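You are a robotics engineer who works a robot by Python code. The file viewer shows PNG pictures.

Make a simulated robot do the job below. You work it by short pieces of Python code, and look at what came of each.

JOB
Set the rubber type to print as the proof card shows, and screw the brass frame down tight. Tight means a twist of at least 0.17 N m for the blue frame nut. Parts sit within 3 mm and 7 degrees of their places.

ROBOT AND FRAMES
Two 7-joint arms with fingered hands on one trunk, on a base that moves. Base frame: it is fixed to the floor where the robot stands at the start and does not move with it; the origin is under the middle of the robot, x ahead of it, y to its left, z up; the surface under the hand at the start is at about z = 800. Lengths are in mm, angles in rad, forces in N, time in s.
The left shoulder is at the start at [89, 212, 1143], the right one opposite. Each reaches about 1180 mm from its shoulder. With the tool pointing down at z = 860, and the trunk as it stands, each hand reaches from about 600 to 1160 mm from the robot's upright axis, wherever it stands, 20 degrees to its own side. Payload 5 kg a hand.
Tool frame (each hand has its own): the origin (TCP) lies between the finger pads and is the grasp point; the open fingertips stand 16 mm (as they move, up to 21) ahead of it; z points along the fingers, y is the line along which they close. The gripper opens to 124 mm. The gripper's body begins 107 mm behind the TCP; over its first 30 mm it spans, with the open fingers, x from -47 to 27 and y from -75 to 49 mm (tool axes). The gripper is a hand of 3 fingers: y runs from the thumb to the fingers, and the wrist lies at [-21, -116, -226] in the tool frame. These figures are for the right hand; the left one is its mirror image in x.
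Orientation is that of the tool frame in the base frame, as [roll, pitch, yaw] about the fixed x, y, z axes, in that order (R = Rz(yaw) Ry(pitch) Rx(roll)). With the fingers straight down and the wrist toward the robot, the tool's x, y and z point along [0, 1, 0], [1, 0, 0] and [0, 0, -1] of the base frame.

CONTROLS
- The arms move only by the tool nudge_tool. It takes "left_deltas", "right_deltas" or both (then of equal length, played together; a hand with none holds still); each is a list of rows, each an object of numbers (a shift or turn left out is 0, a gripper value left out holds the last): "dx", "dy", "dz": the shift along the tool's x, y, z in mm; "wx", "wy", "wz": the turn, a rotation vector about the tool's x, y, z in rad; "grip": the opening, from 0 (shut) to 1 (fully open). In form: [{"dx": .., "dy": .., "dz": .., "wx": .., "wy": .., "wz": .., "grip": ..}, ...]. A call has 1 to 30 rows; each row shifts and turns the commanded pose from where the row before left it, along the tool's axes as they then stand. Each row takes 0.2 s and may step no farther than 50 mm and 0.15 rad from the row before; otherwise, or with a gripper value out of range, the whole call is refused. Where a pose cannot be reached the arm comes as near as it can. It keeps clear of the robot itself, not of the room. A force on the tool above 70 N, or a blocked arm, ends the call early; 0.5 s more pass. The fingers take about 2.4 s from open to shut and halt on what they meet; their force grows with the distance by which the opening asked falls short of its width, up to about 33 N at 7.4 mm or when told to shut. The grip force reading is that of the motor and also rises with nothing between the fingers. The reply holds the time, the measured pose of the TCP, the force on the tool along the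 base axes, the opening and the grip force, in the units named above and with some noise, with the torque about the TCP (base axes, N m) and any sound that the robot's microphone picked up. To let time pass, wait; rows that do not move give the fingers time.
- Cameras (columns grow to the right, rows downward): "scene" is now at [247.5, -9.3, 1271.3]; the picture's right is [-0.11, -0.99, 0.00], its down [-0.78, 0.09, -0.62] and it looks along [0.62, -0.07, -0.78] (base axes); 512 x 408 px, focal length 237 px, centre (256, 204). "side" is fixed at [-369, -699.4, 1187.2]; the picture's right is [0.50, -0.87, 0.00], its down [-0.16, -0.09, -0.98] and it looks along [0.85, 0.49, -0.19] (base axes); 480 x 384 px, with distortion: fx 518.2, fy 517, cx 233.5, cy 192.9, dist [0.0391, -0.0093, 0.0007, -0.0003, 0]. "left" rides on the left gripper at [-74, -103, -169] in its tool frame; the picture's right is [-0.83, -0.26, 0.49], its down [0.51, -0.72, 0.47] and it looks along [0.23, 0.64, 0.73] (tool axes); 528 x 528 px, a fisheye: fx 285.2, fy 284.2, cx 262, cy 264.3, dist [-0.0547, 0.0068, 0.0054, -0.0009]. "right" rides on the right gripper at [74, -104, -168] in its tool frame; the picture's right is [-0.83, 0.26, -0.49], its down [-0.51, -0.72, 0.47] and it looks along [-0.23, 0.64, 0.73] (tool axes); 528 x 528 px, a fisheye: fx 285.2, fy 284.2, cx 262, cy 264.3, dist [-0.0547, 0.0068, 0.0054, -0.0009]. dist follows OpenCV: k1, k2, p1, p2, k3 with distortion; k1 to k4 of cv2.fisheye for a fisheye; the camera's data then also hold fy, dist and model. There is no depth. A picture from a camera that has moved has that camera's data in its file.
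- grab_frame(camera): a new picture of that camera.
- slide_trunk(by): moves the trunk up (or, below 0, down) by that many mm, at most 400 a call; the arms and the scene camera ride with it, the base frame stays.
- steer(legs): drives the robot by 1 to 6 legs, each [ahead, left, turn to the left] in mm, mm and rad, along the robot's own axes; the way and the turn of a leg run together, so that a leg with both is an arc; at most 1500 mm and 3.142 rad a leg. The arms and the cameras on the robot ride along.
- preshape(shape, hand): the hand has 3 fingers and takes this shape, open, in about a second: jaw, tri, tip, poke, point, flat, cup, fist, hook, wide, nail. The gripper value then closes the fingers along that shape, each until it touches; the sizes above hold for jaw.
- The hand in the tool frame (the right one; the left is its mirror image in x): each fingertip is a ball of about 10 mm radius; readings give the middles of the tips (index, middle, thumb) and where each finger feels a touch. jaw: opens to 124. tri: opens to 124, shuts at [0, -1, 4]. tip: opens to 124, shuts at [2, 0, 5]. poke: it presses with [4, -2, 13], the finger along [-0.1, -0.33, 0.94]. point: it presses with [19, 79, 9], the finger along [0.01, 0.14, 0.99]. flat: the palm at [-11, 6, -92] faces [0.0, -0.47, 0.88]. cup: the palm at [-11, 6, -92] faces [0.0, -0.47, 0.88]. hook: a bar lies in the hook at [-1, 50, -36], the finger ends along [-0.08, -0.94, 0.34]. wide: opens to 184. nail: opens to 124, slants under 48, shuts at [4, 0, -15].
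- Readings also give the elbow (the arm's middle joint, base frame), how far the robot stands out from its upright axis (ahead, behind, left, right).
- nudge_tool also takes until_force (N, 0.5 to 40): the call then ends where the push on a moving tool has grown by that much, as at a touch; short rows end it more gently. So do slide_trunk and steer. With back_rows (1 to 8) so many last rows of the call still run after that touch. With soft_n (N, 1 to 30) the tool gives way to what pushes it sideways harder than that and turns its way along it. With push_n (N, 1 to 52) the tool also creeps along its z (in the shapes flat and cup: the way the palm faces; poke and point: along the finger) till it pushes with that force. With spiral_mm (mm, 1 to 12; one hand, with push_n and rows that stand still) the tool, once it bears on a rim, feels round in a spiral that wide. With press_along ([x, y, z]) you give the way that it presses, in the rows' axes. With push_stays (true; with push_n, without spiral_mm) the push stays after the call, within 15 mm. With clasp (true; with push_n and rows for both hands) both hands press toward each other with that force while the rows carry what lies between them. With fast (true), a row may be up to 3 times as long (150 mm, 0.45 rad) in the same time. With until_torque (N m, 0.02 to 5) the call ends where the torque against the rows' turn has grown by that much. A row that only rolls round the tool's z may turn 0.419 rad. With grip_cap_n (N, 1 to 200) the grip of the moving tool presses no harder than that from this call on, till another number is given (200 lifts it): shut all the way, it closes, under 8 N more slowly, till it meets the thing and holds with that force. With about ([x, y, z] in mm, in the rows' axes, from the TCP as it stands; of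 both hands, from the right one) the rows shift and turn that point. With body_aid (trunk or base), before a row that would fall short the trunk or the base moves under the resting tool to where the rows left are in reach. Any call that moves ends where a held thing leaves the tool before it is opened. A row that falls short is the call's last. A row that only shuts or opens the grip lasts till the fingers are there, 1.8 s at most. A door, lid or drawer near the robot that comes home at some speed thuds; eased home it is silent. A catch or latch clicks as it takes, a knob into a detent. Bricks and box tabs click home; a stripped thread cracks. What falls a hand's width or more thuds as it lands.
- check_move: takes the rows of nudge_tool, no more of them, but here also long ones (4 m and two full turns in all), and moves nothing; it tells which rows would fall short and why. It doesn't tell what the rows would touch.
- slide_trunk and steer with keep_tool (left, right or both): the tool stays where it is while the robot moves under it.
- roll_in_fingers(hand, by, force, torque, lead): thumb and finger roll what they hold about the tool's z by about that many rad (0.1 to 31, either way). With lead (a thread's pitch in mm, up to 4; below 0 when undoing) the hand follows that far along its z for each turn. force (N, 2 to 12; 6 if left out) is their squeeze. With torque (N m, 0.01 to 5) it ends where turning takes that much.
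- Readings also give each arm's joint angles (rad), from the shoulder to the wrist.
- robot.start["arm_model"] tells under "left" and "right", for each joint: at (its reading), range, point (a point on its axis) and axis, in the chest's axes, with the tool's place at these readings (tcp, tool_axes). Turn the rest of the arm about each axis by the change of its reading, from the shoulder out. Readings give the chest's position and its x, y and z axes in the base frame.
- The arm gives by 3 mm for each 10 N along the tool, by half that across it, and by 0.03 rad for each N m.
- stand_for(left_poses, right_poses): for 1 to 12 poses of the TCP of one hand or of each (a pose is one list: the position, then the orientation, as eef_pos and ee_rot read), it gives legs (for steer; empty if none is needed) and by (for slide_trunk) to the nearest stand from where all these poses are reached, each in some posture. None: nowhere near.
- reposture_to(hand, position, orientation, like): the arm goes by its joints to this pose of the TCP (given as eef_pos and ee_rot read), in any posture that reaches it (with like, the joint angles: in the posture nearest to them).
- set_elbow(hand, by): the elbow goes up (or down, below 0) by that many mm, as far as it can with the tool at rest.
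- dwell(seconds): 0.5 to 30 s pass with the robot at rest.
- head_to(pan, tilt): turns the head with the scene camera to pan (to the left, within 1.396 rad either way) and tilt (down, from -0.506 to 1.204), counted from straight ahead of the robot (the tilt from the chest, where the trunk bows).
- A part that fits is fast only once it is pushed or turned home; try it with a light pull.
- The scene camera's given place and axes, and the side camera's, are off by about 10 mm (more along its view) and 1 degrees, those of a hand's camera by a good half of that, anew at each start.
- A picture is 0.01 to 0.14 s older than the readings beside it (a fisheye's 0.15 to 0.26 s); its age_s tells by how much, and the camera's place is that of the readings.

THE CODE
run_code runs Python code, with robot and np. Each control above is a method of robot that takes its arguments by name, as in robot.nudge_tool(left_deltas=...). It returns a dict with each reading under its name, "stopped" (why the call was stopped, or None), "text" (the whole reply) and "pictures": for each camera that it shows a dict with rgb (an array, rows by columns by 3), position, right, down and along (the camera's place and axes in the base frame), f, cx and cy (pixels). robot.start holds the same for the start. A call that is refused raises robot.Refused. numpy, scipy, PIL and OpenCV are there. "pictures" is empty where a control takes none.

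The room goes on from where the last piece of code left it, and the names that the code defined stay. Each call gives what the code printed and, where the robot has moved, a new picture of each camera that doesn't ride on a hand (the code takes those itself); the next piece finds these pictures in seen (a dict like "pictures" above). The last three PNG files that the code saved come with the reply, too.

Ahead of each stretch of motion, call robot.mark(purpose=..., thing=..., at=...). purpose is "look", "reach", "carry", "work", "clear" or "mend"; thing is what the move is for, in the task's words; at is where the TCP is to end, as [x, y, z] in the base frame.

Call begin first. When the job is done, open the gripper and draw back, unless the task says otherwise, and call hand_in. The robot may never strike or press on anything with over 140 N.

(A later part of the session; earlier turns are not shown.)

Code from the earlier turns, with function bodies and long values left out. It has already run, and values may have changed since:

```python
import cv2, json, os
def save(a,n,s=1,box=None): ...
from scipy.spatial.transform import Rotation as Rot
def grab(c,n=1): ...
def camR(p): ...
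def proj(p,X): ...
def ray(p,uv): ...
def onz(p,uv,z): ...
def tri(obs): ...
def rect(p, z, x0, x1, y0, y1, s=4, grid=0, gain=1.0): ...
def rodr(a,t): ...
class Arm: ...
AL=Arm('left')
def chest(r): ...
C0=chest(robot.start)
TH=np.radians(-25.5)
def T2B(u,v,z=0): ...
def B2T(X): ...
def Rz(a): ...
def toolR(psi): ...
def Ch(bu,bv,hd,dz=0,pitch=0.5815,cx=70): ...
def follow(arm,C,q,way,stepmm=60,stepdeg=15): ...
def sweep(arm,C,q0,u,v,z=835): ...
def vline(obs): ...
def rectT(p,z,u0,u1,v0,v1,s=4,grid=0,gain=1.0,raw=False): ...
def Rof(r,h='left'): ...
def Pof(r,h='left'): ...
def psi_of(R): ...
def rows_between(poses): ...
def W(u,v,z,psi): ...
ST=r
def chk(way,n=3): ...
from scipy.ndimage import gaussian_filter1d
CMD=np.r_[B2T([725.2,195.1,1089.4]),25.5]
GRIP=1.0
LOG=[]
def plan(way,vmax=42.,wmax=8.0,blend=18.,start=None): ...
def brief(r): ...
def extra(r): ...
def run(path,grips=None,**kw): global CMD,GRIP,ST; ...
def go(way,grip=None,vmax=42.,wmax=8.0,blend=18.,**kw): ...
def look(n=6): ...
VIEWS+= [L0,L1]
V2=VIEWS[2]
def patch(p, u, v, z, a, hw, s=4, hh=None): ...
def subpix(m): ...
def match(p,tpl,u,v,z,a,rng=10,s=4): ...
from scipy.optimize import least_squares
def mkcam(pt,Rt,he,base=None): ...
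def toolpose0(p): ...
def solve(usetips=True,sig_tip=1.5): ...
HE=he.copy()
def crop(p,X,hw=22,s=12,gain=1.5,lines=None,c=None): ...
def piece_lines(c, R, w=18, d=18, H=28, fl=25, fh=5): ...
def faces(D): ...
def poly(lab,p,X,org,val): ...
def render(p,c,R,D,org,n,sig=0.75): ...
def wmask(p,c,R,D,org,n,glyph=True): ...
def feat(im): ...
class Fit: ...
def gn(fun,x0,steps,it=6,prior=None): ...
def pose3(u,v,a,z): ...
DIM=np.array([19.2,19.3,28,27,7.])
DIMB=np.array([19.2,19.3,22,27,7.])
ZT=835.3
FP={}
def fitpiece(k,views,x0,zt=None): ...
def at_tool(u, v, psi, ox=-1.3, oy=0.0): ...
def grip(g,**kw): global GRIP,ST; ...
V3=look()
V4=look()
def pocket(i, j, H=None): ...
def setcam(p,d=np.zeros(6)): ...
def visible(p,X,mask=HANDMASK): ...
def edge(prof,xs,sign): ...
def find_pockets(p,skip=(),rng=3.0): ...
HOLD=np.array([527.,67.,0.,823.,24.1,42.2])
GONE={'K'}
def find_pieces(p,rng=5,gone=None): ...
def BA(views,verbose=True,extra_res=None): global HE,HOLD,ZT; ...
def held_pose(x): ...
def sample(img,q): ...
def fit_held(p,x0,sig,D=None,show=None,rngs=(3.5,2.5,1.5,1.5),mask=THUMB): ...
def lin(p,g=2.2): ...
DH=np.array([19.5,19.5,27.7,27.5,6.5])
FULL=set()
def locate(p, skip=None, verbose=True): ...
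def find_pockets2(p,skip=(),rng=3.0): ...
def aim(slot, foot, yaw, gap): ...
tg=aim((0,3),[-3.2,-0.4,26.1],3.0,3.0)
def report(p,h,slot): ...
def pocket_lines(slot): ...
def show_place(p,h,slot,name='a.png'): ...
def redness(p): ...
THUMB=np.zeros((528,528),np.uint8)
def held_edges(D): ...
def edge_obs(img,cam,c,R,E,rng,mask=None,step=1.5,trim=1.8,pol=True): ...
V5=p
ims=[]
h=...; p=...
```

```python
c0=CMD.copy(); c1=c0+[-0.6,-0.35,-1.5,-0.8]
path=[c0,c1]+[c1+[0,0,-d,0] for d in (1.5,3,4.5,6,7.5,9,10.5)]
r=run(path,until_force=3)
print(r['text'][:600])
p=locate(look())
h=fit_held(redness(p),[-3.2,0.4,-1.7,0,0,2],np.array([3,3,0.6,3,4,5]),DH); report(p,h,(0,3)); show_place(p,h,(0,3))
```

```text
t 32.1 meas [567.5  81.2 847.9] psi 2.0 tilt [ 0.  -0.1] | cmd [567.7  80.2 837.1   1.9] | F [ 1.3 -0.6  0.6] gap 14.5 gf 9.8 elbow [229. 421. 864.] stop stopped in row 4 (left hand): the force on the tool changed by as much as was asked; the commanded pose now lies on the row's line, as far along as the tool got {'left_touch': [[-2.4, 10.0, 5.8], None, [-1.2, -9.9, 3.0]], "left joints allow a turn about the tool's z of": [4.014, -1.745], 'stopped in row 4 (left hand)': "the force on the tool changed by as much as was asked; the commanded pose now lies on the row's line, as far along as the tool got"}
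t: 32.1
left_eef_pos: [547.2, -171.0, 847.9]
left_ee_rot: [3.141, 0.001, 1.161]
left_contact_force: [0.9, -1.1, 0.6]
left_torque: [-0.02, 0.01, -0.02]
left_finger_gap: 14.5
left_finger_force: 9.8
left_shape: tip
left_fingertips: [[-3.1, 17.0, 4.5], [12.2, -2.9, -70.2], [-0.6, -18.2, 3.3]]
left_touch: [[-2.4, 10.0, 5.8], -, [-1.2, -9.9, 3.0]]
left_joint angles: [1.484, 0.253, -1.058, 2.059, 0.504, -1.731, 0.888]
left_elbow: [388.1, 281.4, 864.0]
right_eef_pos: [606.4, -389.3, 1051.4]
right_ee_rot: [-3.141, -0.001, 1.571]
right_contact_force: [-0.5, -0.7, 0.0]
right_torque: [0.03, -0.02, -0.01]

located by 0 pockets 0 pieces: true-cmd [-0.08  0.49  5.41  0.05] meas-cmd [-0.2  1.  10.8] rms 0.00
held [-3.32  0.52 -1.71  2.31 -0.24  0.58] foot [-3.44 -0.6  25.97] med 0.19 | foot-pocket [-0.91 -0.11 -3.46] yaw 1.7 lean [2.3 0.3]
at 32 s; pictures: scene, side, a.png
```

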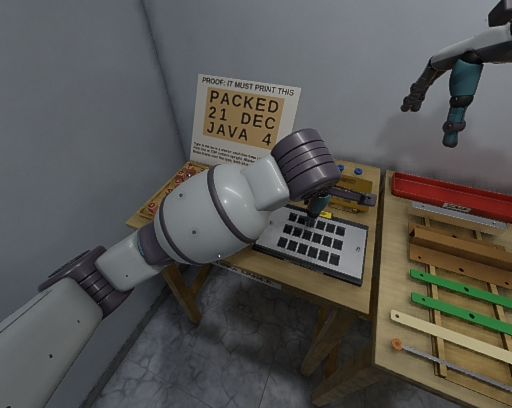

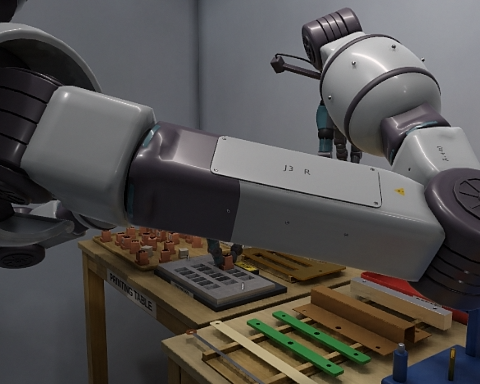

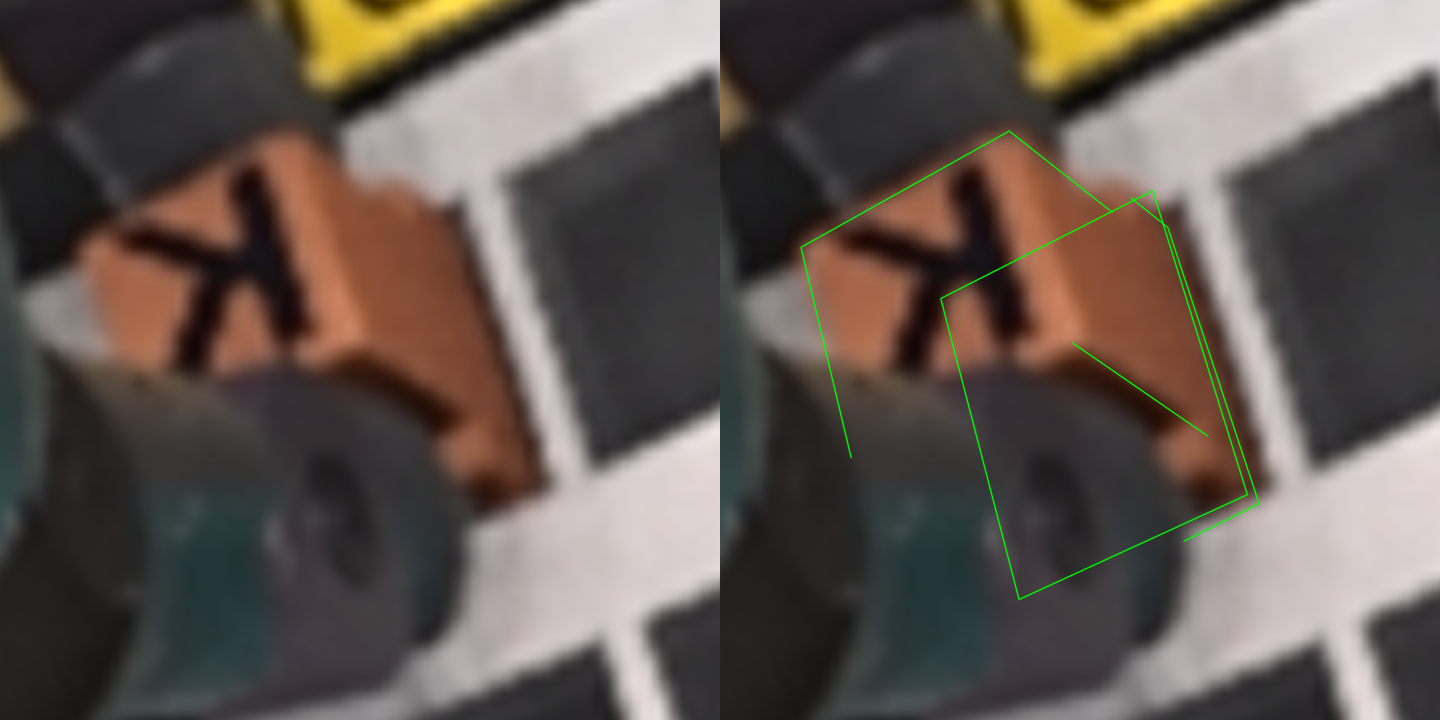

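```python
import re
def run(path,grips=None,**kw):
    global CMD,ST,GRIP
    rows=rows_between([W(*w) for w in path])
    if grips is not None:
        for i,g in grips.items(): rows[i]['grip']=float(g); GRIP=g
    k=0
    while k<len(rows):
        part=rows[k:k+30]
        r=robot.nudge_tool(left_deltas=part,**kw); ST=r
        if r['stopped']:
            m=re.search(r'row (\d+)',r['stopped']); i=k+int(m.group(1)) if m else k+len(part)
            me=B2T(Pof(r)); a,b=np.array(path[i-1],float),np.array(path[i],float); d=(b-a)[:3]
            s=(me-a[:3])@d/max(d@d,1e-9); CMD=a+(b-a)*s; CMD[3]=a[3]+(b[3]-a[3])*np.clip(s,0,1)
            break
        k+=len(part); CMD=np.array(path[k],float)
    LOG.append((CMD.copy(),{k:v for k,v in r.items() if k!='pictures'}))
    print(brief(r),{k:v for k,v in extra(r).items() if not k.startswith(('stopped','left joints','right_'))})
    return r
CMD[2]=847.0; p['cmd']=CMD.copy(); del p['tp']
locate(p); V6=p
h=fit_held(redness(p),[-3.2,0.4,-1.7,0,0,2],np.array([3,3,0.6,3,4,5]),DH); report(p,h,(0,3)); show_place(p,h,(0,3))
u,v,z=pocket(0,3)
a=np.clip(patch(V6,u,v-6,z,HOLD[2],20,14,24)*1.7,0,255).astype(np.uint8); b=np.clip(patch(V5,u,v-6,z,HOLD[2],20,14,24)*1.7,0,255).astype(np.uint8)
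save(np.hstack([b,a]),'b.png')
print(V6['true']-V5['true'])
```

```text
located by 11 pockets 1 pieces: true-cmd [-0.97  1.83 -0.72  0.15] meas-cmd [-0.2  1.   0.9] rms 0.05
held [-3.32  0.52 -1.71  2.31 -0.24  0.58] foot [-3.44 -0.6  25.97] med 0.19 | foot-pocket [-1.76  1.21  0.33] yaw 1.8 lean [2.2 0.4]
[-1.13382657  0.90843861 -3.07091402 -0.54396383]
at 32 s; pictures: a.png, b.png
```

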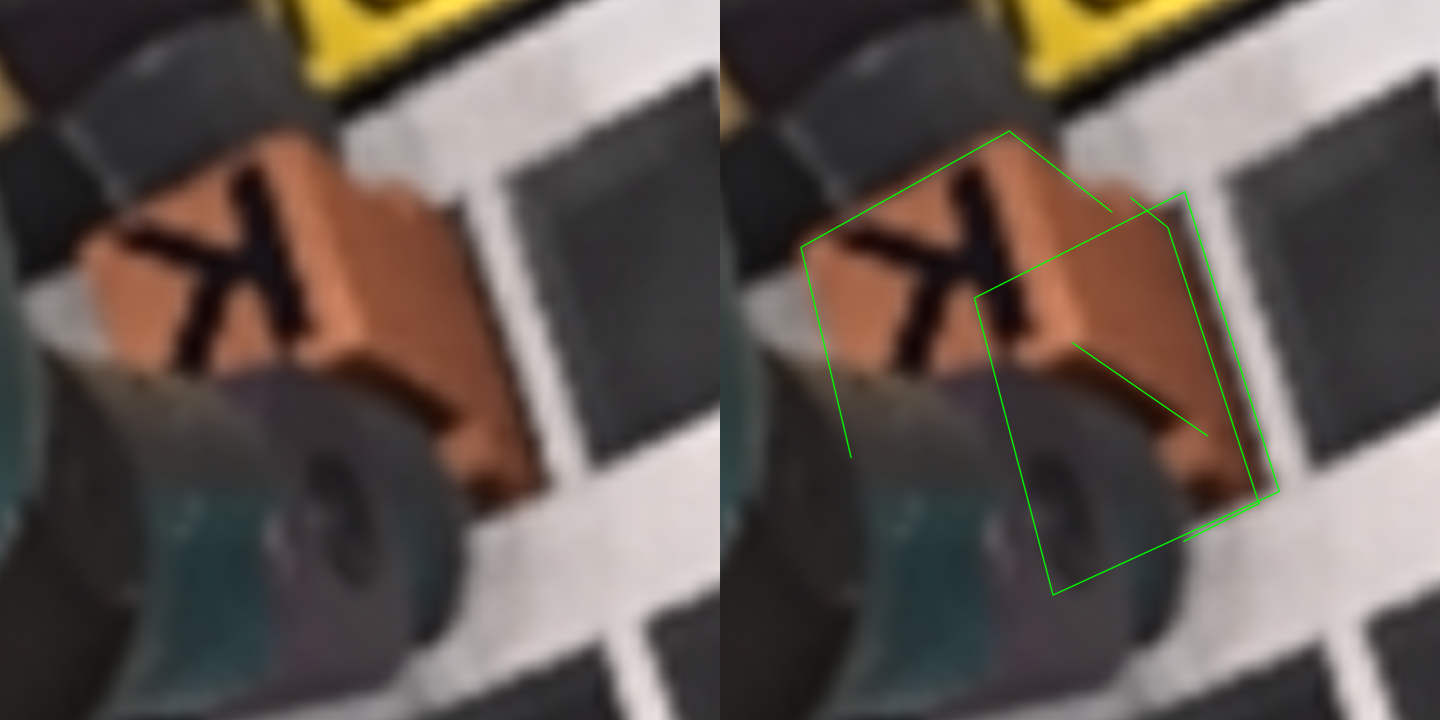

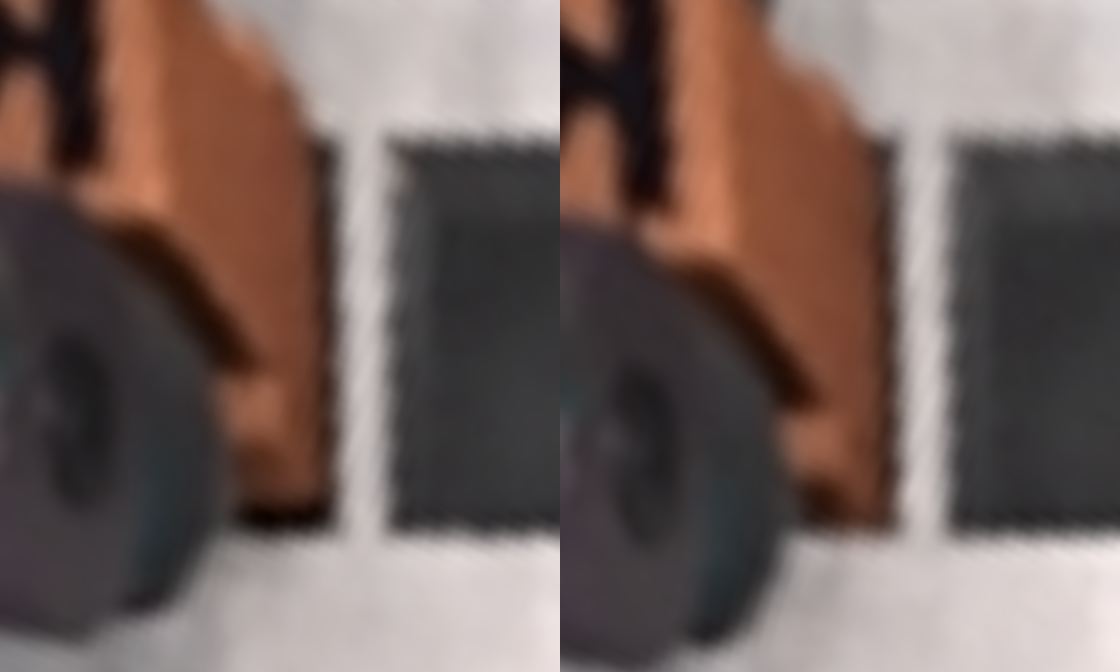

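```python
c0=CMD.copy(); c1=c0+[1.3,-1.0,0.3,-1.3]
r=run([c0,c1])
p=locate(look()); V7=p
h=fit_held(redness(p),[-3.2,0.4,-1.7,0,0,2],np.array([3,3,0.6,3,4,5]),DH); report(p,h,(0,3)); show_place(p,h,(0,3))
a=np.clip(patch(V7,u,v-6,z,HOLD[2],20,14,24)*1.7,0,255).astype(np.uint8); b=np.clip(patch(V6,u,v-6,z,HOLD[2],20,14,24)*1.7,0,255).astype(np.uint8)
save(np.hstack([b,a]),'b.png')
print(V7['true']-V6['true'])
for q in VIEWS[2:]:
    s=q['st']; f=AL.fk(s['left_joint angles'],(np.array([-7.,-19.8,1154.3]),C0[1])); print(s['left_joint angles'],(B2T(f[0])-q['true'][:3]).round(2),(B2T(Pof(s))-q['true'][:3]).round(2),(q['cmd']-q['true']).round(2))
```

```text
t 32.8 meas [568.6  80.  847.3] psi 0.8 tilt [-0.  -0.1] | cmd [569.   79.2 847.3   0.6] | F [-1.4  0.8  0.2] gap 14.5 gf 10.1 elbow [234. 424. 865.] stop None {'left_touch': [[-2.9, 10.9, 5.5], None, [-0.9, -9.5, 3.6]]}
located by 11 pockets 1 pieces: true-cmd [-1.97  1.71 -1.22  0.49] meas-cmd [-0.4  0.7  0. ] rms 0.05
held [-3.31  0.03 -2.13  2.23 -4.18  1.33] foot [-5.32 -1.07 25.47] med 0.15 | foot-pocket [-1.97 -1.79  0.63] yaw -0.0 lean [2.1 4.3]
[ 0.29999622 -1.12157648 -0.20576581 -0.96019144]
[1.6, 0.579, -0.607, 1.765, 1.29, -1.597, -0.195] [-0.2  -1.19 -0.82] [0.12 0.93 0.07] [-0.67 -0.8  -0.33 -0.19]
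[1.534, 0.428, -0.848, 1.932, 1.114, -1.475, 0.021] [0.92 0.07 1.27] [ 0.96 -0.08 -0.12] [-0.28 -0.44  0.58  0.09]
[1.522, 0.222, -1.028, 2.065, 0.55, -1.773, 0.871] [ 1.28 -0.55  0.67] [-0.37  0.63 -0.99] [ 0.04 -0.08  0.31  0.18]
[1.478, 0.243, -1.051, 2.058, 0.496, -1.744, 0.888] [ 0.36 -2.09 -1.52] [ 0.31 -1.96 -0.95] [ 0.44 -0.57 -0.27  0.11]
[1.484, 0.253, -1.058, 2.059, 0.504, -1.731, 0.888] [ 1.67 -1.    0.41] [ 0.81 -0.85  1.62] [ 0.97 -1.83  0.72 -0.15]
[1.485, 0.255, -1.056, 2.054, 0.517, -1.716, 0.869] [ 2.73 -0.72  0.19] [ 1.56 -1.    1.22] [ 1.97 -1.71  1.22 -0.49]
at 33 s; pictures: scene, side, a.png, b.png
```

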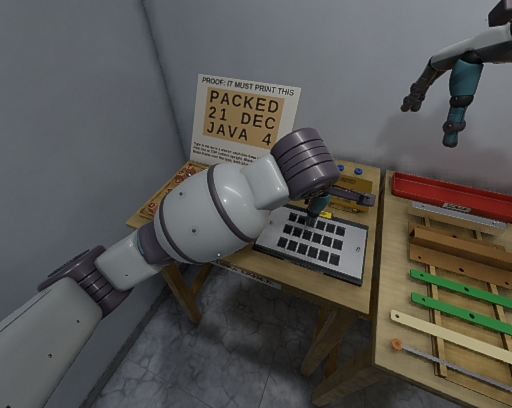

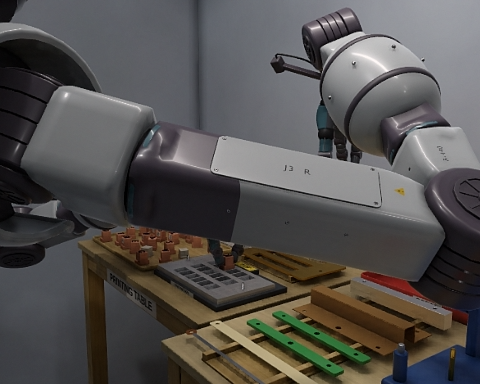

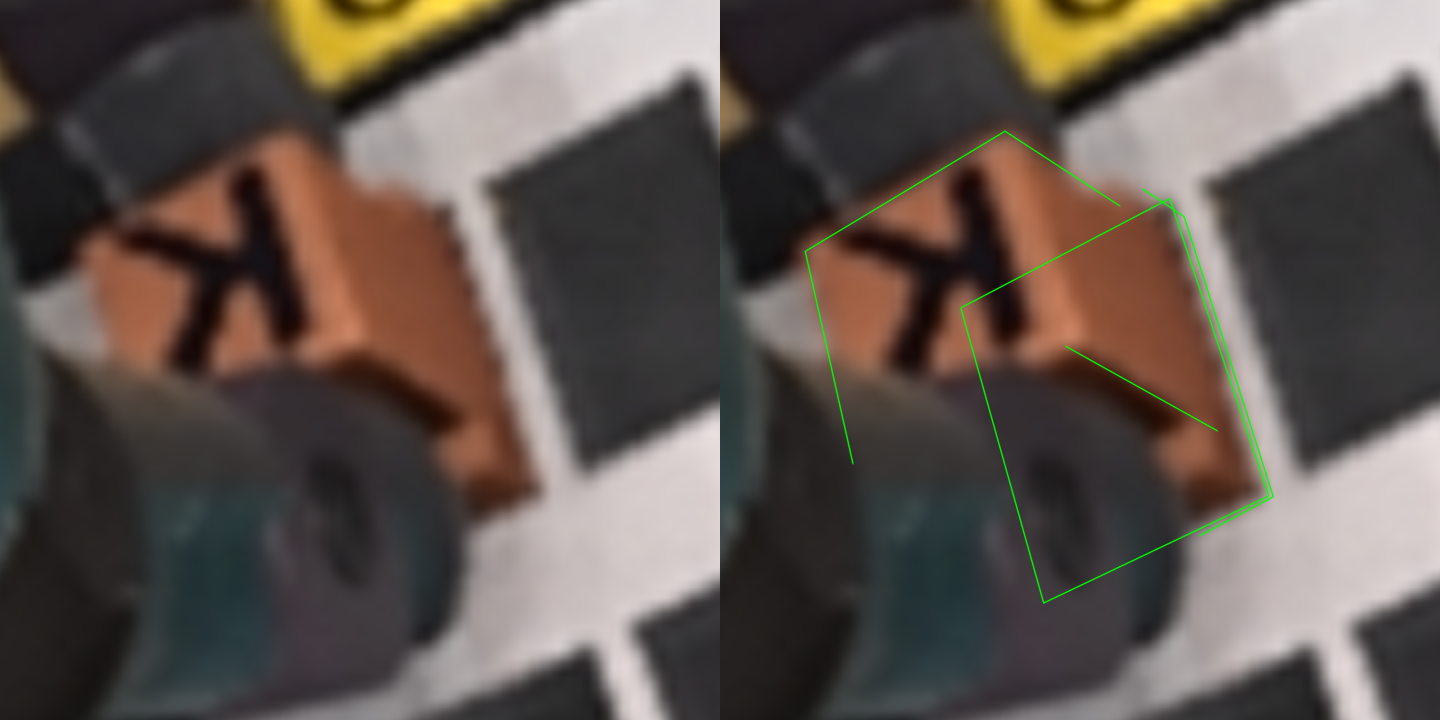

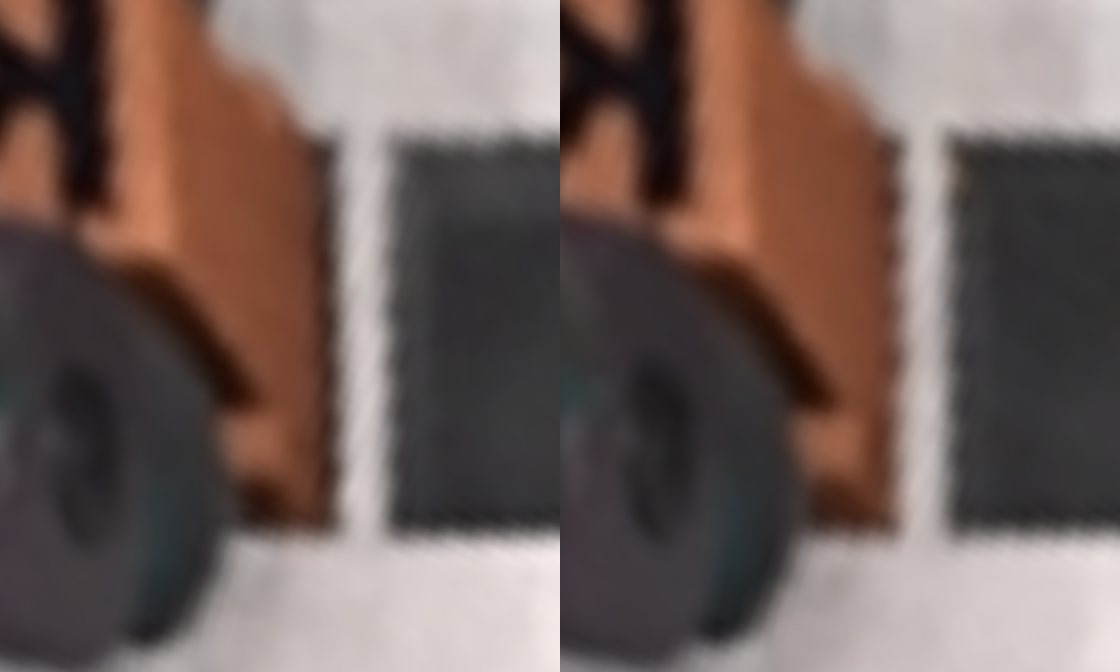

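```python
c0=CMD.copy(); c1=c0+[1.3,0.1,0.2,0]
path=[c0,c1,c1+[0.1,0,-0.4,0]]+[c1+[0.2,0,-d,0] for d in (1.5,3,4.5,6,7.5,9,10.5)]
r=run(path,until_force=4)
p=locate(look()); V8=p
h=fit_held(redness(p),[-3.2,0.4,-1.7,0,0,2],np.array([3,3,0.6,3,4,5]),DH); report(p,h,(0,3)); show_place(p,h,(0,3))
print(V8['true']-V7['true'])
```

```text
t 34.3 meas [570.4  78.9 846.3] psi 0.8 tilt [ 0.  -0.1] | cmd [570.5  79.3 846.3   0.6] | F [-0.4  0.4 -0.3] gap 14.5 gf 9.8 elbow [234. 423. 863.] stop stopped in row 5 (left hand): the force on the tool changed by as much as was asked; the commanded pose now lies on the row's line, as far along as the tool got {'left_touch': [[-3.2, 10.3, 4.7], None, [-0.5, -9.6, 5.0]]}
located by 12 pockets 1 pieces: true-cmd [-1.55  0.53 -0.42  0.16] meas-cmd [-0.1 -0.5  0. ] rms 0.04
held [-3.18 -0.07 -1.66 -1.2  -2.09  1.66] foot [-4.2   0.5  26.02] med 0.17 | foot-pocket [ 1.48 -1.73 -0.11] yaw -0.6 lean [-1.3  2.2]
[ 1.92312828 -1.07736132 -0.19653168 -0.33094577]
at 34 s; pictures: scene, side, a.png
```

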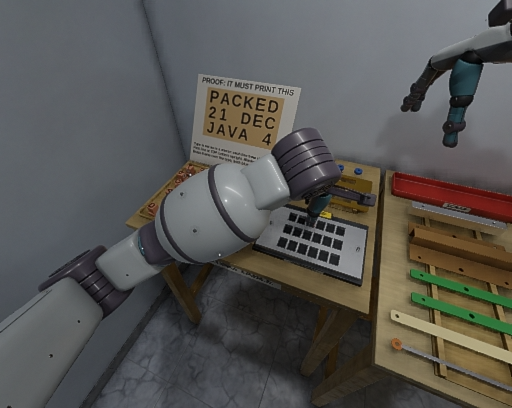

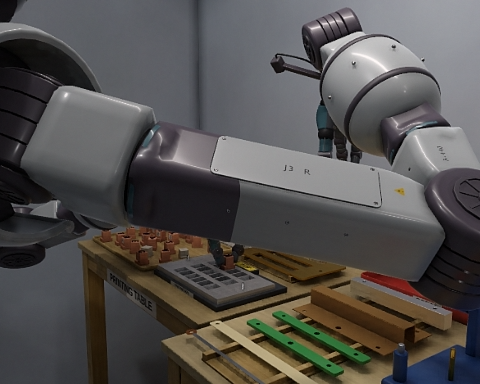

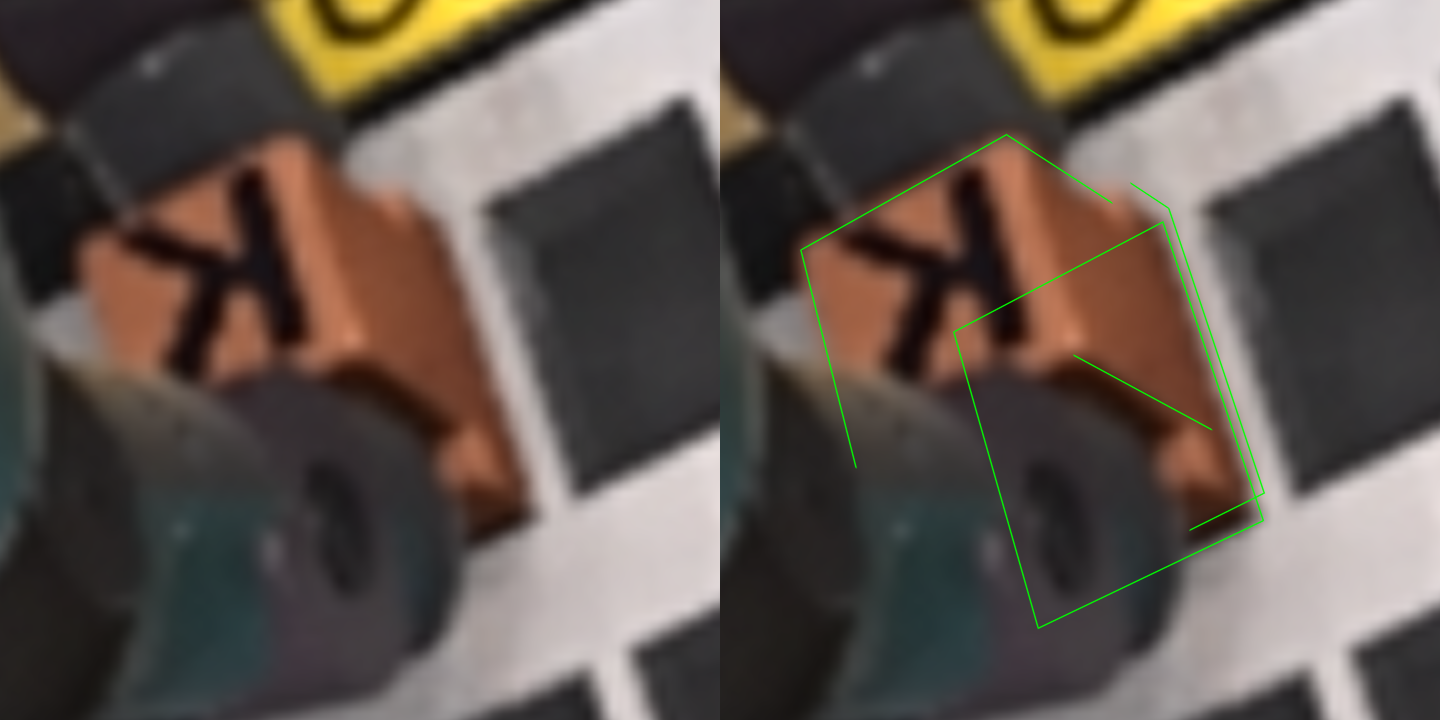

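```python
robot.mark(purpose='work',thing='rubber type K',at=list(T2B(569,80,840)))
def resync(r):
    global CMD
    ps=psi_of(Rof(r)); ps=CMD[3]+(ps-CMD[3]+180)%360-180
    CMD=np.r_[B2T(Pof(r)),ps]
def still(n=1,**kw):
    global ST
    r=robot.nudge_tool(left_deltas=[{} for i in range(n)],**kw); ST=r
    return r
r=still(2,push_n=6,spiral_mm=2.5,grip_cap_n=14); resync(r)
print(brief(r),extra(r),r['left_fingertips'])
p=locate(look()); V9=p
h=fit_held(redness(p),[-3.2,0.4,-1.7,0,0,2],np.array([3,3,0.6,3,4,5]),DH); report(p,h,(0,3)); show_place(p,h,(0,3))
print(V9['true']-V8['true'])
```

```text
t 37.5 meas [569.7  79.2 838.4] psi 0.7 tilt [ 0.7 -0.5] | cmd [569.7  79.2 838.4   0.7] | F [-0.6  0.1 -0.3] gap 15.5 gf 14.1 elbow [223. 425. 861.] stop stopped in row 2 (left hand): it sank and bears again, or is held from two sides; the commanded pose is now the measured one {'left_mean force': [-0.64, 0.35, 3.02], 'left_touch': [[-2.2, 9.8, 4.3], None, [-0.7, -10.7, 4.2]], 'right_mean force': [0.11, 0.03, -0.05], "left joints allow a turn about the tool's z of": [4.014, -0.524], 'the left tool went since the first touch': [-0.1, 0.6, -6.9], 'stopped in row 2 (left hand)': 'it sank and bears again, or is held from two sides; the commanded pose is now the measured one'} [[-2.3, 17.1, 4.5], [12.2, -2.9, -70.2], [-0.7, -17.5, 3.0]]
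located by 10 pockets 0 pieces: true-cmd [-1.79  1.3  -0.63  0.06] meas-cmd [0. 0. 0.] rms 0.11
held [-3.25  0.4  -1.51 -6.55  4.06  3.31] foot [-1.39  3.61 25.94] med 0.14 | foot-pocket [ 3.78  1.51 -8.11] yaw -2.5 lean [-7.2 -3.4]
[-1.00525199  0.59841402 -8.11366772 -0.01108617]
at 38 s; pictures: scene, side, a.png
```

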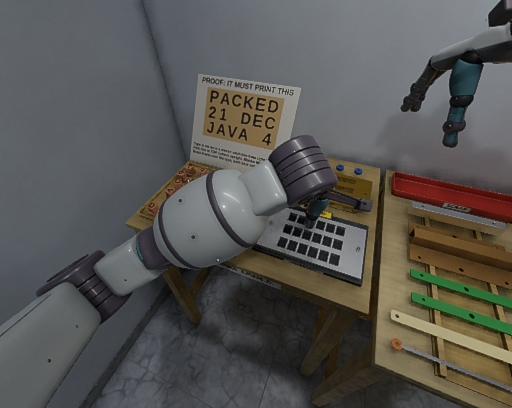

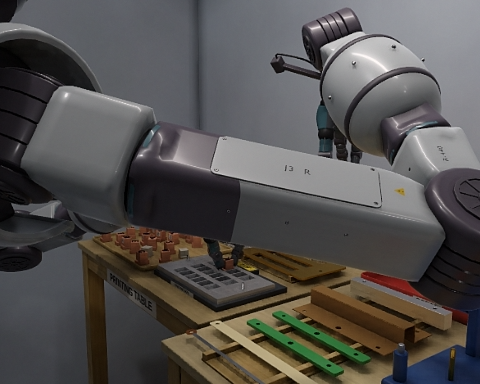

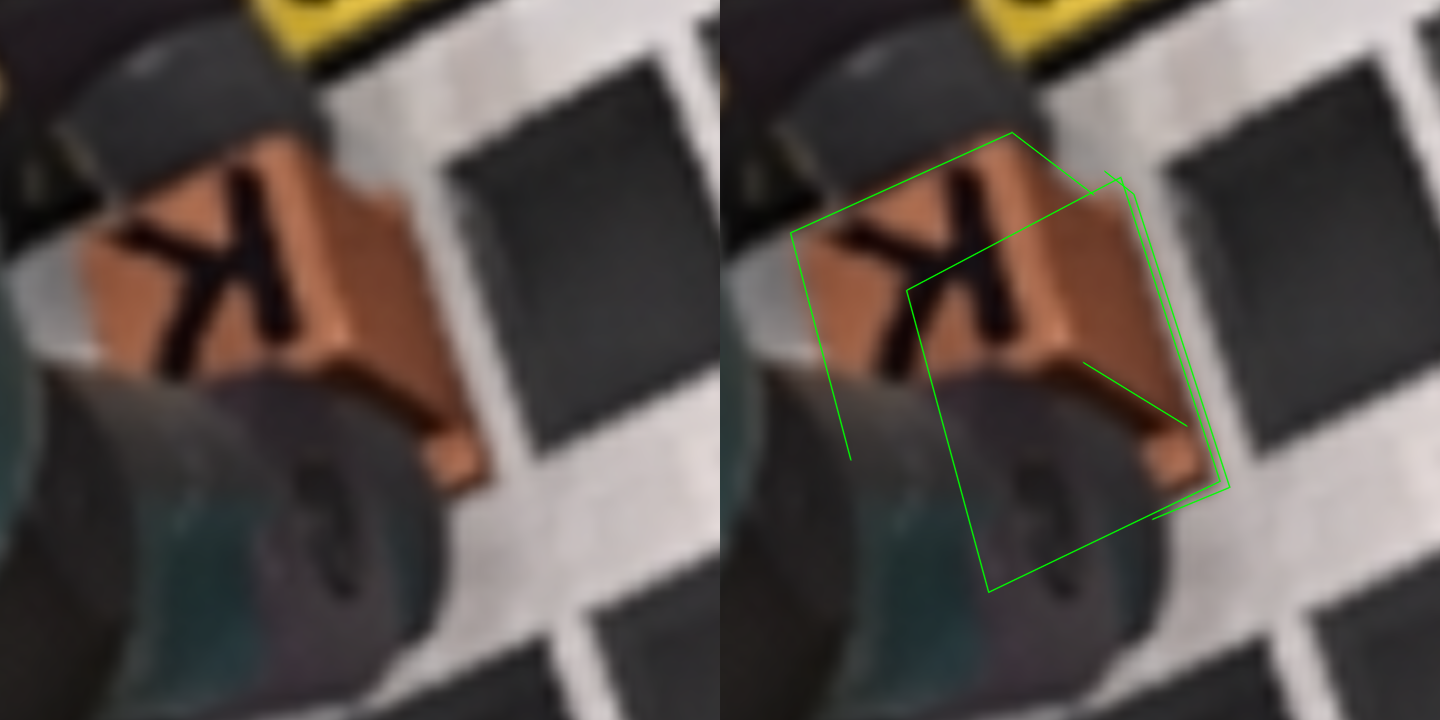

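```python
ORDER=[('D1',(0,5)),('E1',(0,4)),('C1',(0,2)),('A1',(0,1)),('P',(0,0)),
       ('C2',(1,5)),('E2',(1,4)),('D2',(1,3)),('b2',(1,2)),('1',(1,1)),('2',(1,0)),
       ('4',(2,5)),('b1',(2,4)),('A3',(2,3)),('V',(2,2)),('A2',(2,1)),('J',(2,0))]
def sqdist(pt,k):
    u,v,a=FP[k]; a=np.radians(a); d=pt-[u,v]; x=abs(d@[np.cos(a),np.sin(a)])-10; y=abs(d@[-np.sin(a),np.cos(a)])-10
    return np.hypot(max(x,0),max(y,0))
gone={'K'}
for k,sl in ORDER:
    u,v,a=FP[k]; d=np.array([np.cos(np.radians(a)),np.sin(np.radians(a))]); o=[]
    for s in (1,-1):
        pt=np.array([u,v])+s*(24+3.5)*d
        m=min((sqdist(pt,j)-10.5,j) for j in FP if j!=k and j not in gone); o.append('%s %.1f'%(m[1],m[0]))
    print(k,FP[k].round(1),o); gone.add(k)
print(HOLD,ZT)
```

```text
D1 [580.5 403.2  25. ] ['3 5.2', 'B 2.0']
E1 [ 634.5  236.2 -113.2] ['b1 53.7', 'A1 17.3']
C1 [567.9 475.2  42.5] ['P -1.9', 'V 3.0']
A1 [631.1 300.6 -33.2] ['T 38.1', 'T 18.7']
P [606.6 490.7  85.9] ['7 22.2', '3 6.3']
C2 [ 456.1  257.5 -176.7] ['b2 55.2', 'A3 8.0']
E2 [ 481.   345.7 -207.2] ['R 16.5', 'A2 3.6']
D2 [ 461.3  482.9 -185.9] ['1 46.3', 'V 18.7']
b2 [490.1 301.4  28.2] ['A2 14.1', 'A3 41.1']
1 [ 480.6  432.3 -184.7] ['R 25.6', 'B 21.5']
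2 [ 544.3  290.5 -187.6] ['A2 30.7', 'b1 35.2']
4 [647.6 393.5 -82. ] ['T 1.7', 'F -3.3']
b1 [ 553.1  234.2 -105.8] ['A3 27.8', 'A3 36.5']
A3 [ 504.7  235.8 -201.2] ['A2 90.9', 'A2 96.6']
V [ 527.5  474.3 -100. ] ['B 34.3', '3 59.1']
A2 [ 528.1  346.9 -124.1] ['B 48.7', 'B 0.1']
J [592.3 356.6  11.8] ['T 3.6', 'B 27.1']
[525.98477433  65.60909725  -0.27787854 819.9812728   23.95205753  41.99071447] 831.2986007795868
at 38 s; pictures: none, as the robot has not moved
```

```python
def plan2(way,sg=0.65,start=None,vh=44.,vz=20.,wmax=8.3):
    pts=[np.array(CMD if start is None else start,float)]+[np.array(w,float) for w in way]
    dense=[pts[0]]
    for a,b in zip(pts[:-1],pts[1:]):
        d=b-a; c=max(np.linalg.norm(d[:3])/vh,abs(d[2])/vz,abs(d[3])/wmax)
        n=max(int(np.ceil(c*40)),1)
        dense+= [a+d*k/n for k in range(1,n+1)]
    dense=np.array(dense); s=sg*40; pad=int(2*s)+1
    d=np.vstack([np.repeat(dense[:1],pad,0),dense,np.repeat(dense[-1:],pad,0)])
    d=gaussian_filter1d(d,s,axis=0,mode='nearest',truncate=2)
    d[0]=pts[0]; d[-1]=pts[-1]
    n=max(int(np.ceil((len(d)-1)/40)),1)
    idx=np.linspace(0,len(d)-1,n+1)
    return np.array([[np.interp(i,np.arange(len(d)),d[:,j]) for j in range(4)] for i in idx])
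ZC=882.
def pickpose(k,flip=0,oy=-0.3):
    u,v,a=FP[k]; psi=a+3.5+flip
    z=ZT-1.4-(6 if k[0]=='b' else 0)
    return np.r_[at_tool(u,v,psi,-1.5,oy),z,psi]
def release(k):
    robot.mark(purpose='clear',thing='rubber type '+k[0] if k[0]!='b' else 'blank',at=list(T2B(CMD[0],CMD[1],ZC)))
    return grip(0.175)
def nice(k): return 'blank' if k[0]=='b' else 'rubber type '+k[0]
def reach(k,opening=0.21,flip=0,oy=-0.3,stop=0.):
    t=pickpose(k,flip,oy); robot.mark(purpose='reach',thing=nice(k),at=list(T2B(*t[:3])))
    path=plan2([(CMD[0],CMD[1],ZC-4,CMD[3]),(t[0],t[1],ZC-6,t[3]),t+[0,0,stop,0]])
    return run(path,{3:opening} if abs(opening-GRIP)>0.005 else None)
release('K'); FULL.add((0,3))
p=look(); save(p['rgb'],'b.png',9,(205,265,335,395))
reach('D1',0.21)
p=locate(look())
def show_pick(p,k,name='a.png'):
    u,v,a=FP[k]; D=DIMB if k[0]=='b' else DIM
    c,R=pose3(u,v,a,ZT-(DIM[2]-D[2])); pt,Rt=p['tool']
    print(k,'in tool',(Rt.T@(c-pt)).round(2))
    save(np.hstack([crop(p,None,45,8,1.7,None,c=(262,322)),crop(p,None,45,8,1.7,piece_lines(c,R,*D),c=(262,322))]),name)
show_pick(p,'D1')
```

```text
t 39.0 meas [569.9  79.2 838.6] psi 0.7 tilt [ 0.8 -0.5] | cmd [569.7  79.2 838.4   0.7] | F [ 0.4 -0.6  1.2] gap 20.2 gf 0.0 elbow [223. 425. 861.] stop None {'left_mean force': [-0.16, -0.01, 1.12], 'left_touch': [None, None, [-6.5, -26.3, 16.9]], 'right_mean force': [0.13, -0.06, -0.16], "left joints allow a turn about the tool's z of": [4.014, -0.524]} [[-1.2, 19.4, 4.9], [12.2, -2.9, -70.2], [-0.3, -22.2, 2.0]]
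t 42.5 meas [579.3 404.7 826.6] psi 28.7 tilt [ 0.7 -0.6] | cmd [580.1 404.7 829.9  28.5] | F [ 0.5 -0.9 -0.3] gap 25.1 gf 0.1 elbow [ 95. 544. 885.] stop None {}
located by 0 pockets 11 pieces: true-cmd [-1.7   0.06 -2.88 -0.05] meas-cmd [-0.8  0.1 -3.3] rms 0.08
D1 in tool [-2.43  1.2  -4.23]
at 43 s; pictures: scene, side, b.png, a.png
```

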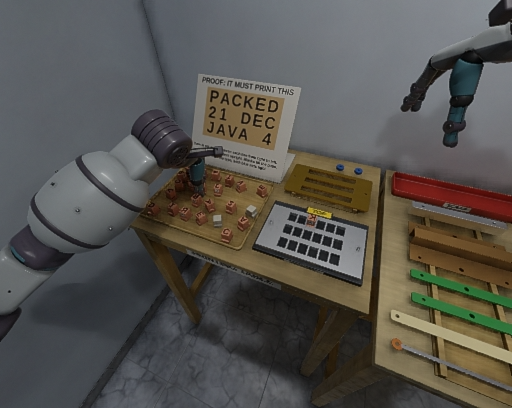

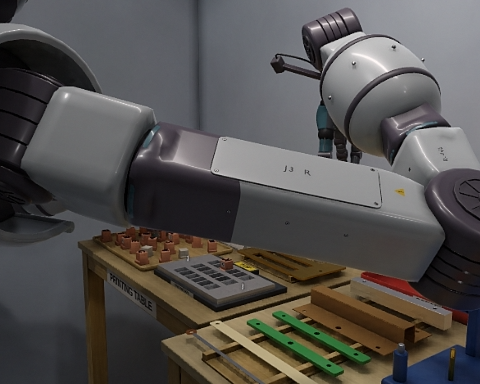

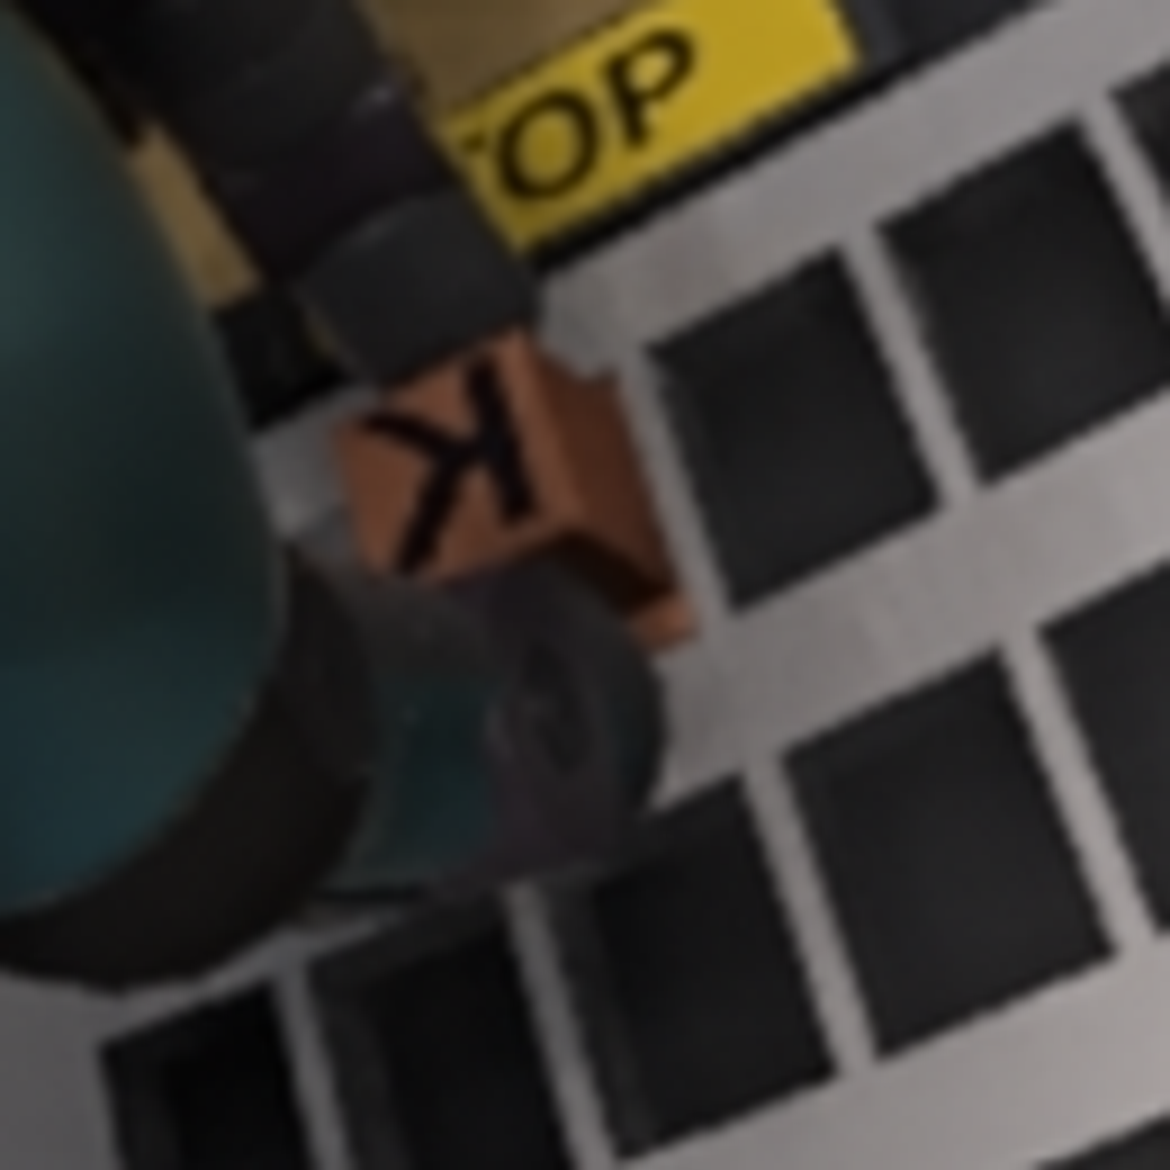

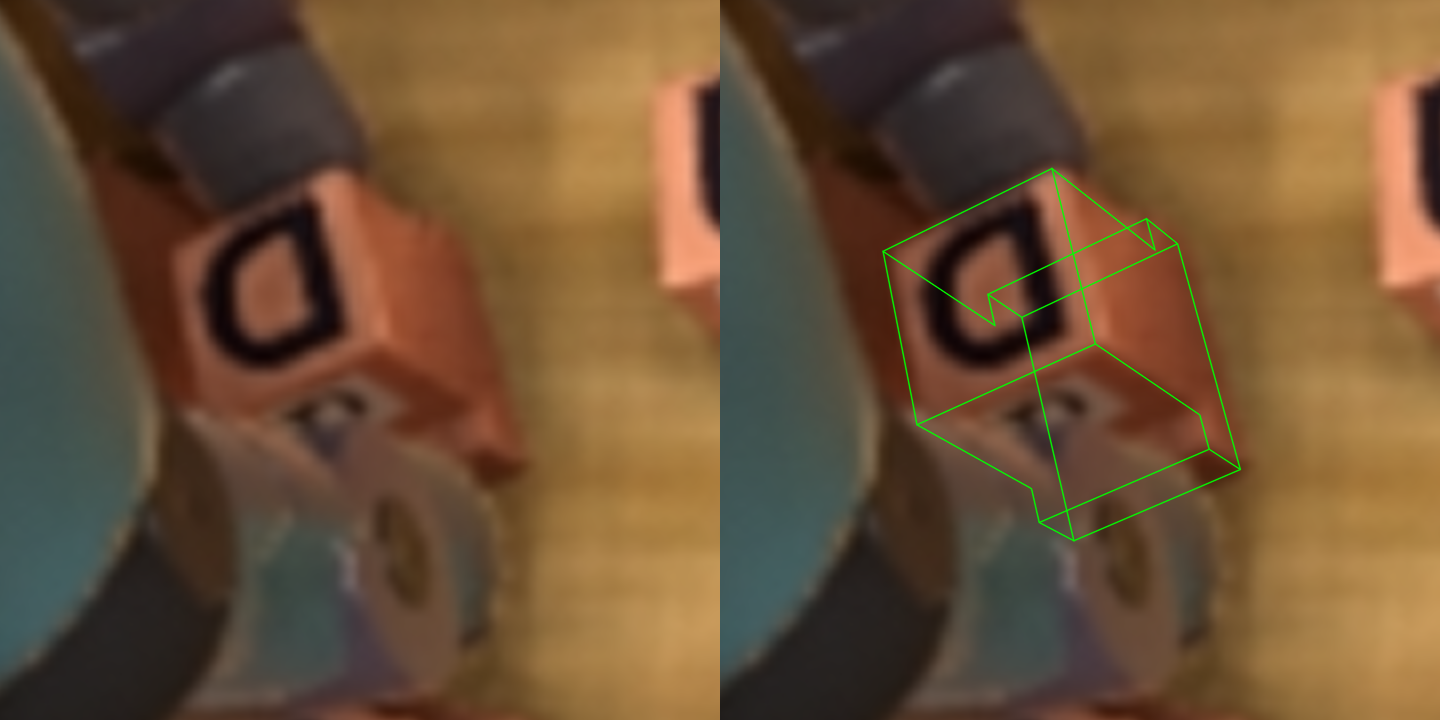

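```python
CP=None
def setCP(p_,R_):
    global CP,CMD
    CP=(np.array(p_,float),np.array(R_)); ps=psi_of(CP[1]); ps=CMD[3]+(ps-CMD[3]+180)%360-180; CMD=np.r_[B2T(CP[0]),ps]
def resync(r): setCP(Pof(r),Rof(r))
def run(path,grips=None,quiet=False,tail=(),**kw):
    global CMD,ST,GRIP,CP
    poses=[CP]+[W(*w) if not isinstance(w,tuple) or len(w)!=2 else w for w in path[1:]]
    rows=rows_between(poses)
    if grips is not None:
        for i,g in grips.items(): rows[i]['grip']=float(g); GRIP=g
    for t in tail:
        rows.append(t); poses.append(poses[-1]); path=list(path)+[path[-1]]
        if 'grip' in t: GRIP=t['grip']
    k=0
    while k<len(rows):
        n=30 if len(rows)-k<=30 or len(rows)-k>36 else 24
        part=rows[k:k+n]
        r=robot.nudge_tool(left_deltas=part,**kw); ST=r
        if r['stopped']:
            m=re.search(r'row (\d+)',r['stopped']); i=k+int(m.group(1)) if m else k+len(part)
            if len(path[i])==4: CMD=np.array(path[i],float)
            if 'measured one' in r['stopped'] or 'on the row' not in r['stopped']: resync(r)
            else:
                a,b=poses[i-1],poses[i]; d=b[0]-a[0]; s=(Pof(r)-a[0])@d/max(d@d,1e-9); setCP(a[0]+d*s,b[1])
            break
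        k+=len(part)
        if len(path[k])==4: CMD=np.array(path[k],float)
        setCP(*poses[k])
    LOG.append((CMD.copy(),{k:v for k,v in r.items() if k!='pictures'}))
    if not quiet: print(brief(r),{k:v for k,v in extra(r).items() if not k.startswith(('stopped','left joints','right_'))})
    return r
def toolpose0(p):
    pc,Rc=p['cp'] if 'cp' in p else W(*p['cmd']); pm,Rm=Pof(p['st']),Rof(p['st'])
    return (pc+pm)/2, Rot.from_matrix(np.array([Rc,Rm])).mean().as_matrix()
def look(n=6):
    p=grab('left',n); p['cmd']=CMD.copy(); p['cp']=CP; p['st']={k:v for k,v in ST.items() if k!='pictures'}; VIEWS.append(p); return p
def pickpose(k,flip=0,oy=-0.3):
    u,v,a=FP[k]; psi=a+3.5+flip
    z=ZT-0.2-(6.5 if k[0]=='b' else 0)
    return np.r_[at_tool(u,v,psi,-1.5,oy),z,psi]
setCP((p['tool'][0]+Pof(ST))/2,Rof(ST))
t=pickpose('D1')
r=run([CMD,t],tail=[dict(grip=0.)],grip_cap_n=12)
p=locate(look()); show_pick(p,'D1','b.png'); GONE.add('D1')
ZHELD=(p['tool'][1].T@(T2B(*FP['D1'][:2],ZT)-p['tool'][0]))[2]
def carry(k,slot,flip=0,hover=25.):
    tg=aim(slot,[-1.5,0,27.7+ZHELD-(6 if k[0]=='b' else 0)],3.5,hover); tg[3]+=flip
    robot.mark(purpose='carry',thing=nice(k),at=list(T2B(tg[0],tg[1],840)))
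    return run(plan2([(CMD[0],CMD[1],ZC,CMD[3]),(tg[0],tg[1],ZC,tg[3]),tg]))
carry('D1',(0,5))
p=locate(look())
h=fit_held(redness(p),[-1.5,0.2,ZHELD,0,0,3.5],np.array([2,1,0.4,2,3,2.5]),DH); report(p,h,(0,5)); show_place(p,h,(0,5))
```

```text
t 44.0 meas [580.4 404.7 830.6] psi 28.4 tilt [ 0.  -0.1] | cmd [580.1 404.7 831.1  28.5] | F [-0.1 -0.2  0.3] gap 16.3 gf 11.6 elbow [ 98. 546. 886.] stop None {'left_touch': [[-2.6, 11.2, 5.1], None, [-1.7, -8.2, 4.4]]}
located by 0 pockets 11 pieces: true-cmd [-0.66 -0.17 -0.31 -0.09] meas-cmd [ 0.3  0.  -0.5] rms 0.07
D1 in tool [-1.67  0.37 -0.5 ]
t 47.0 meas [569.5 128.2 872.8] psi 3.2 tilt [ 0.  -0.3] | cmd [568.2 126.8 872.2   3.2] | F [-0.1  0.   0.8] gap 16.6 gf 11.8 elbow [217. 447. 874.] stop None {'left_touch': [[-2.1, 10.7, 4.9], None, [-1.3, -8.6, 4.5]]}
located by 16 pockets 3 pieces: true-cmd [-0.89  2.12 -1.15 -0.07] meas-cmd [1.3 1.4 0.6] rms 0.06
held [-2.14  1.33 -0.44  0.62 -1.5   7.08] foot [-2.85  0.99 27.25] med 0.27 | foot-pocket [ 0.23  0.77 23.81] yaw -3.7 lean [0.5 1.6]
at 47 s; pictures: scene, side, b.png, a.png
```

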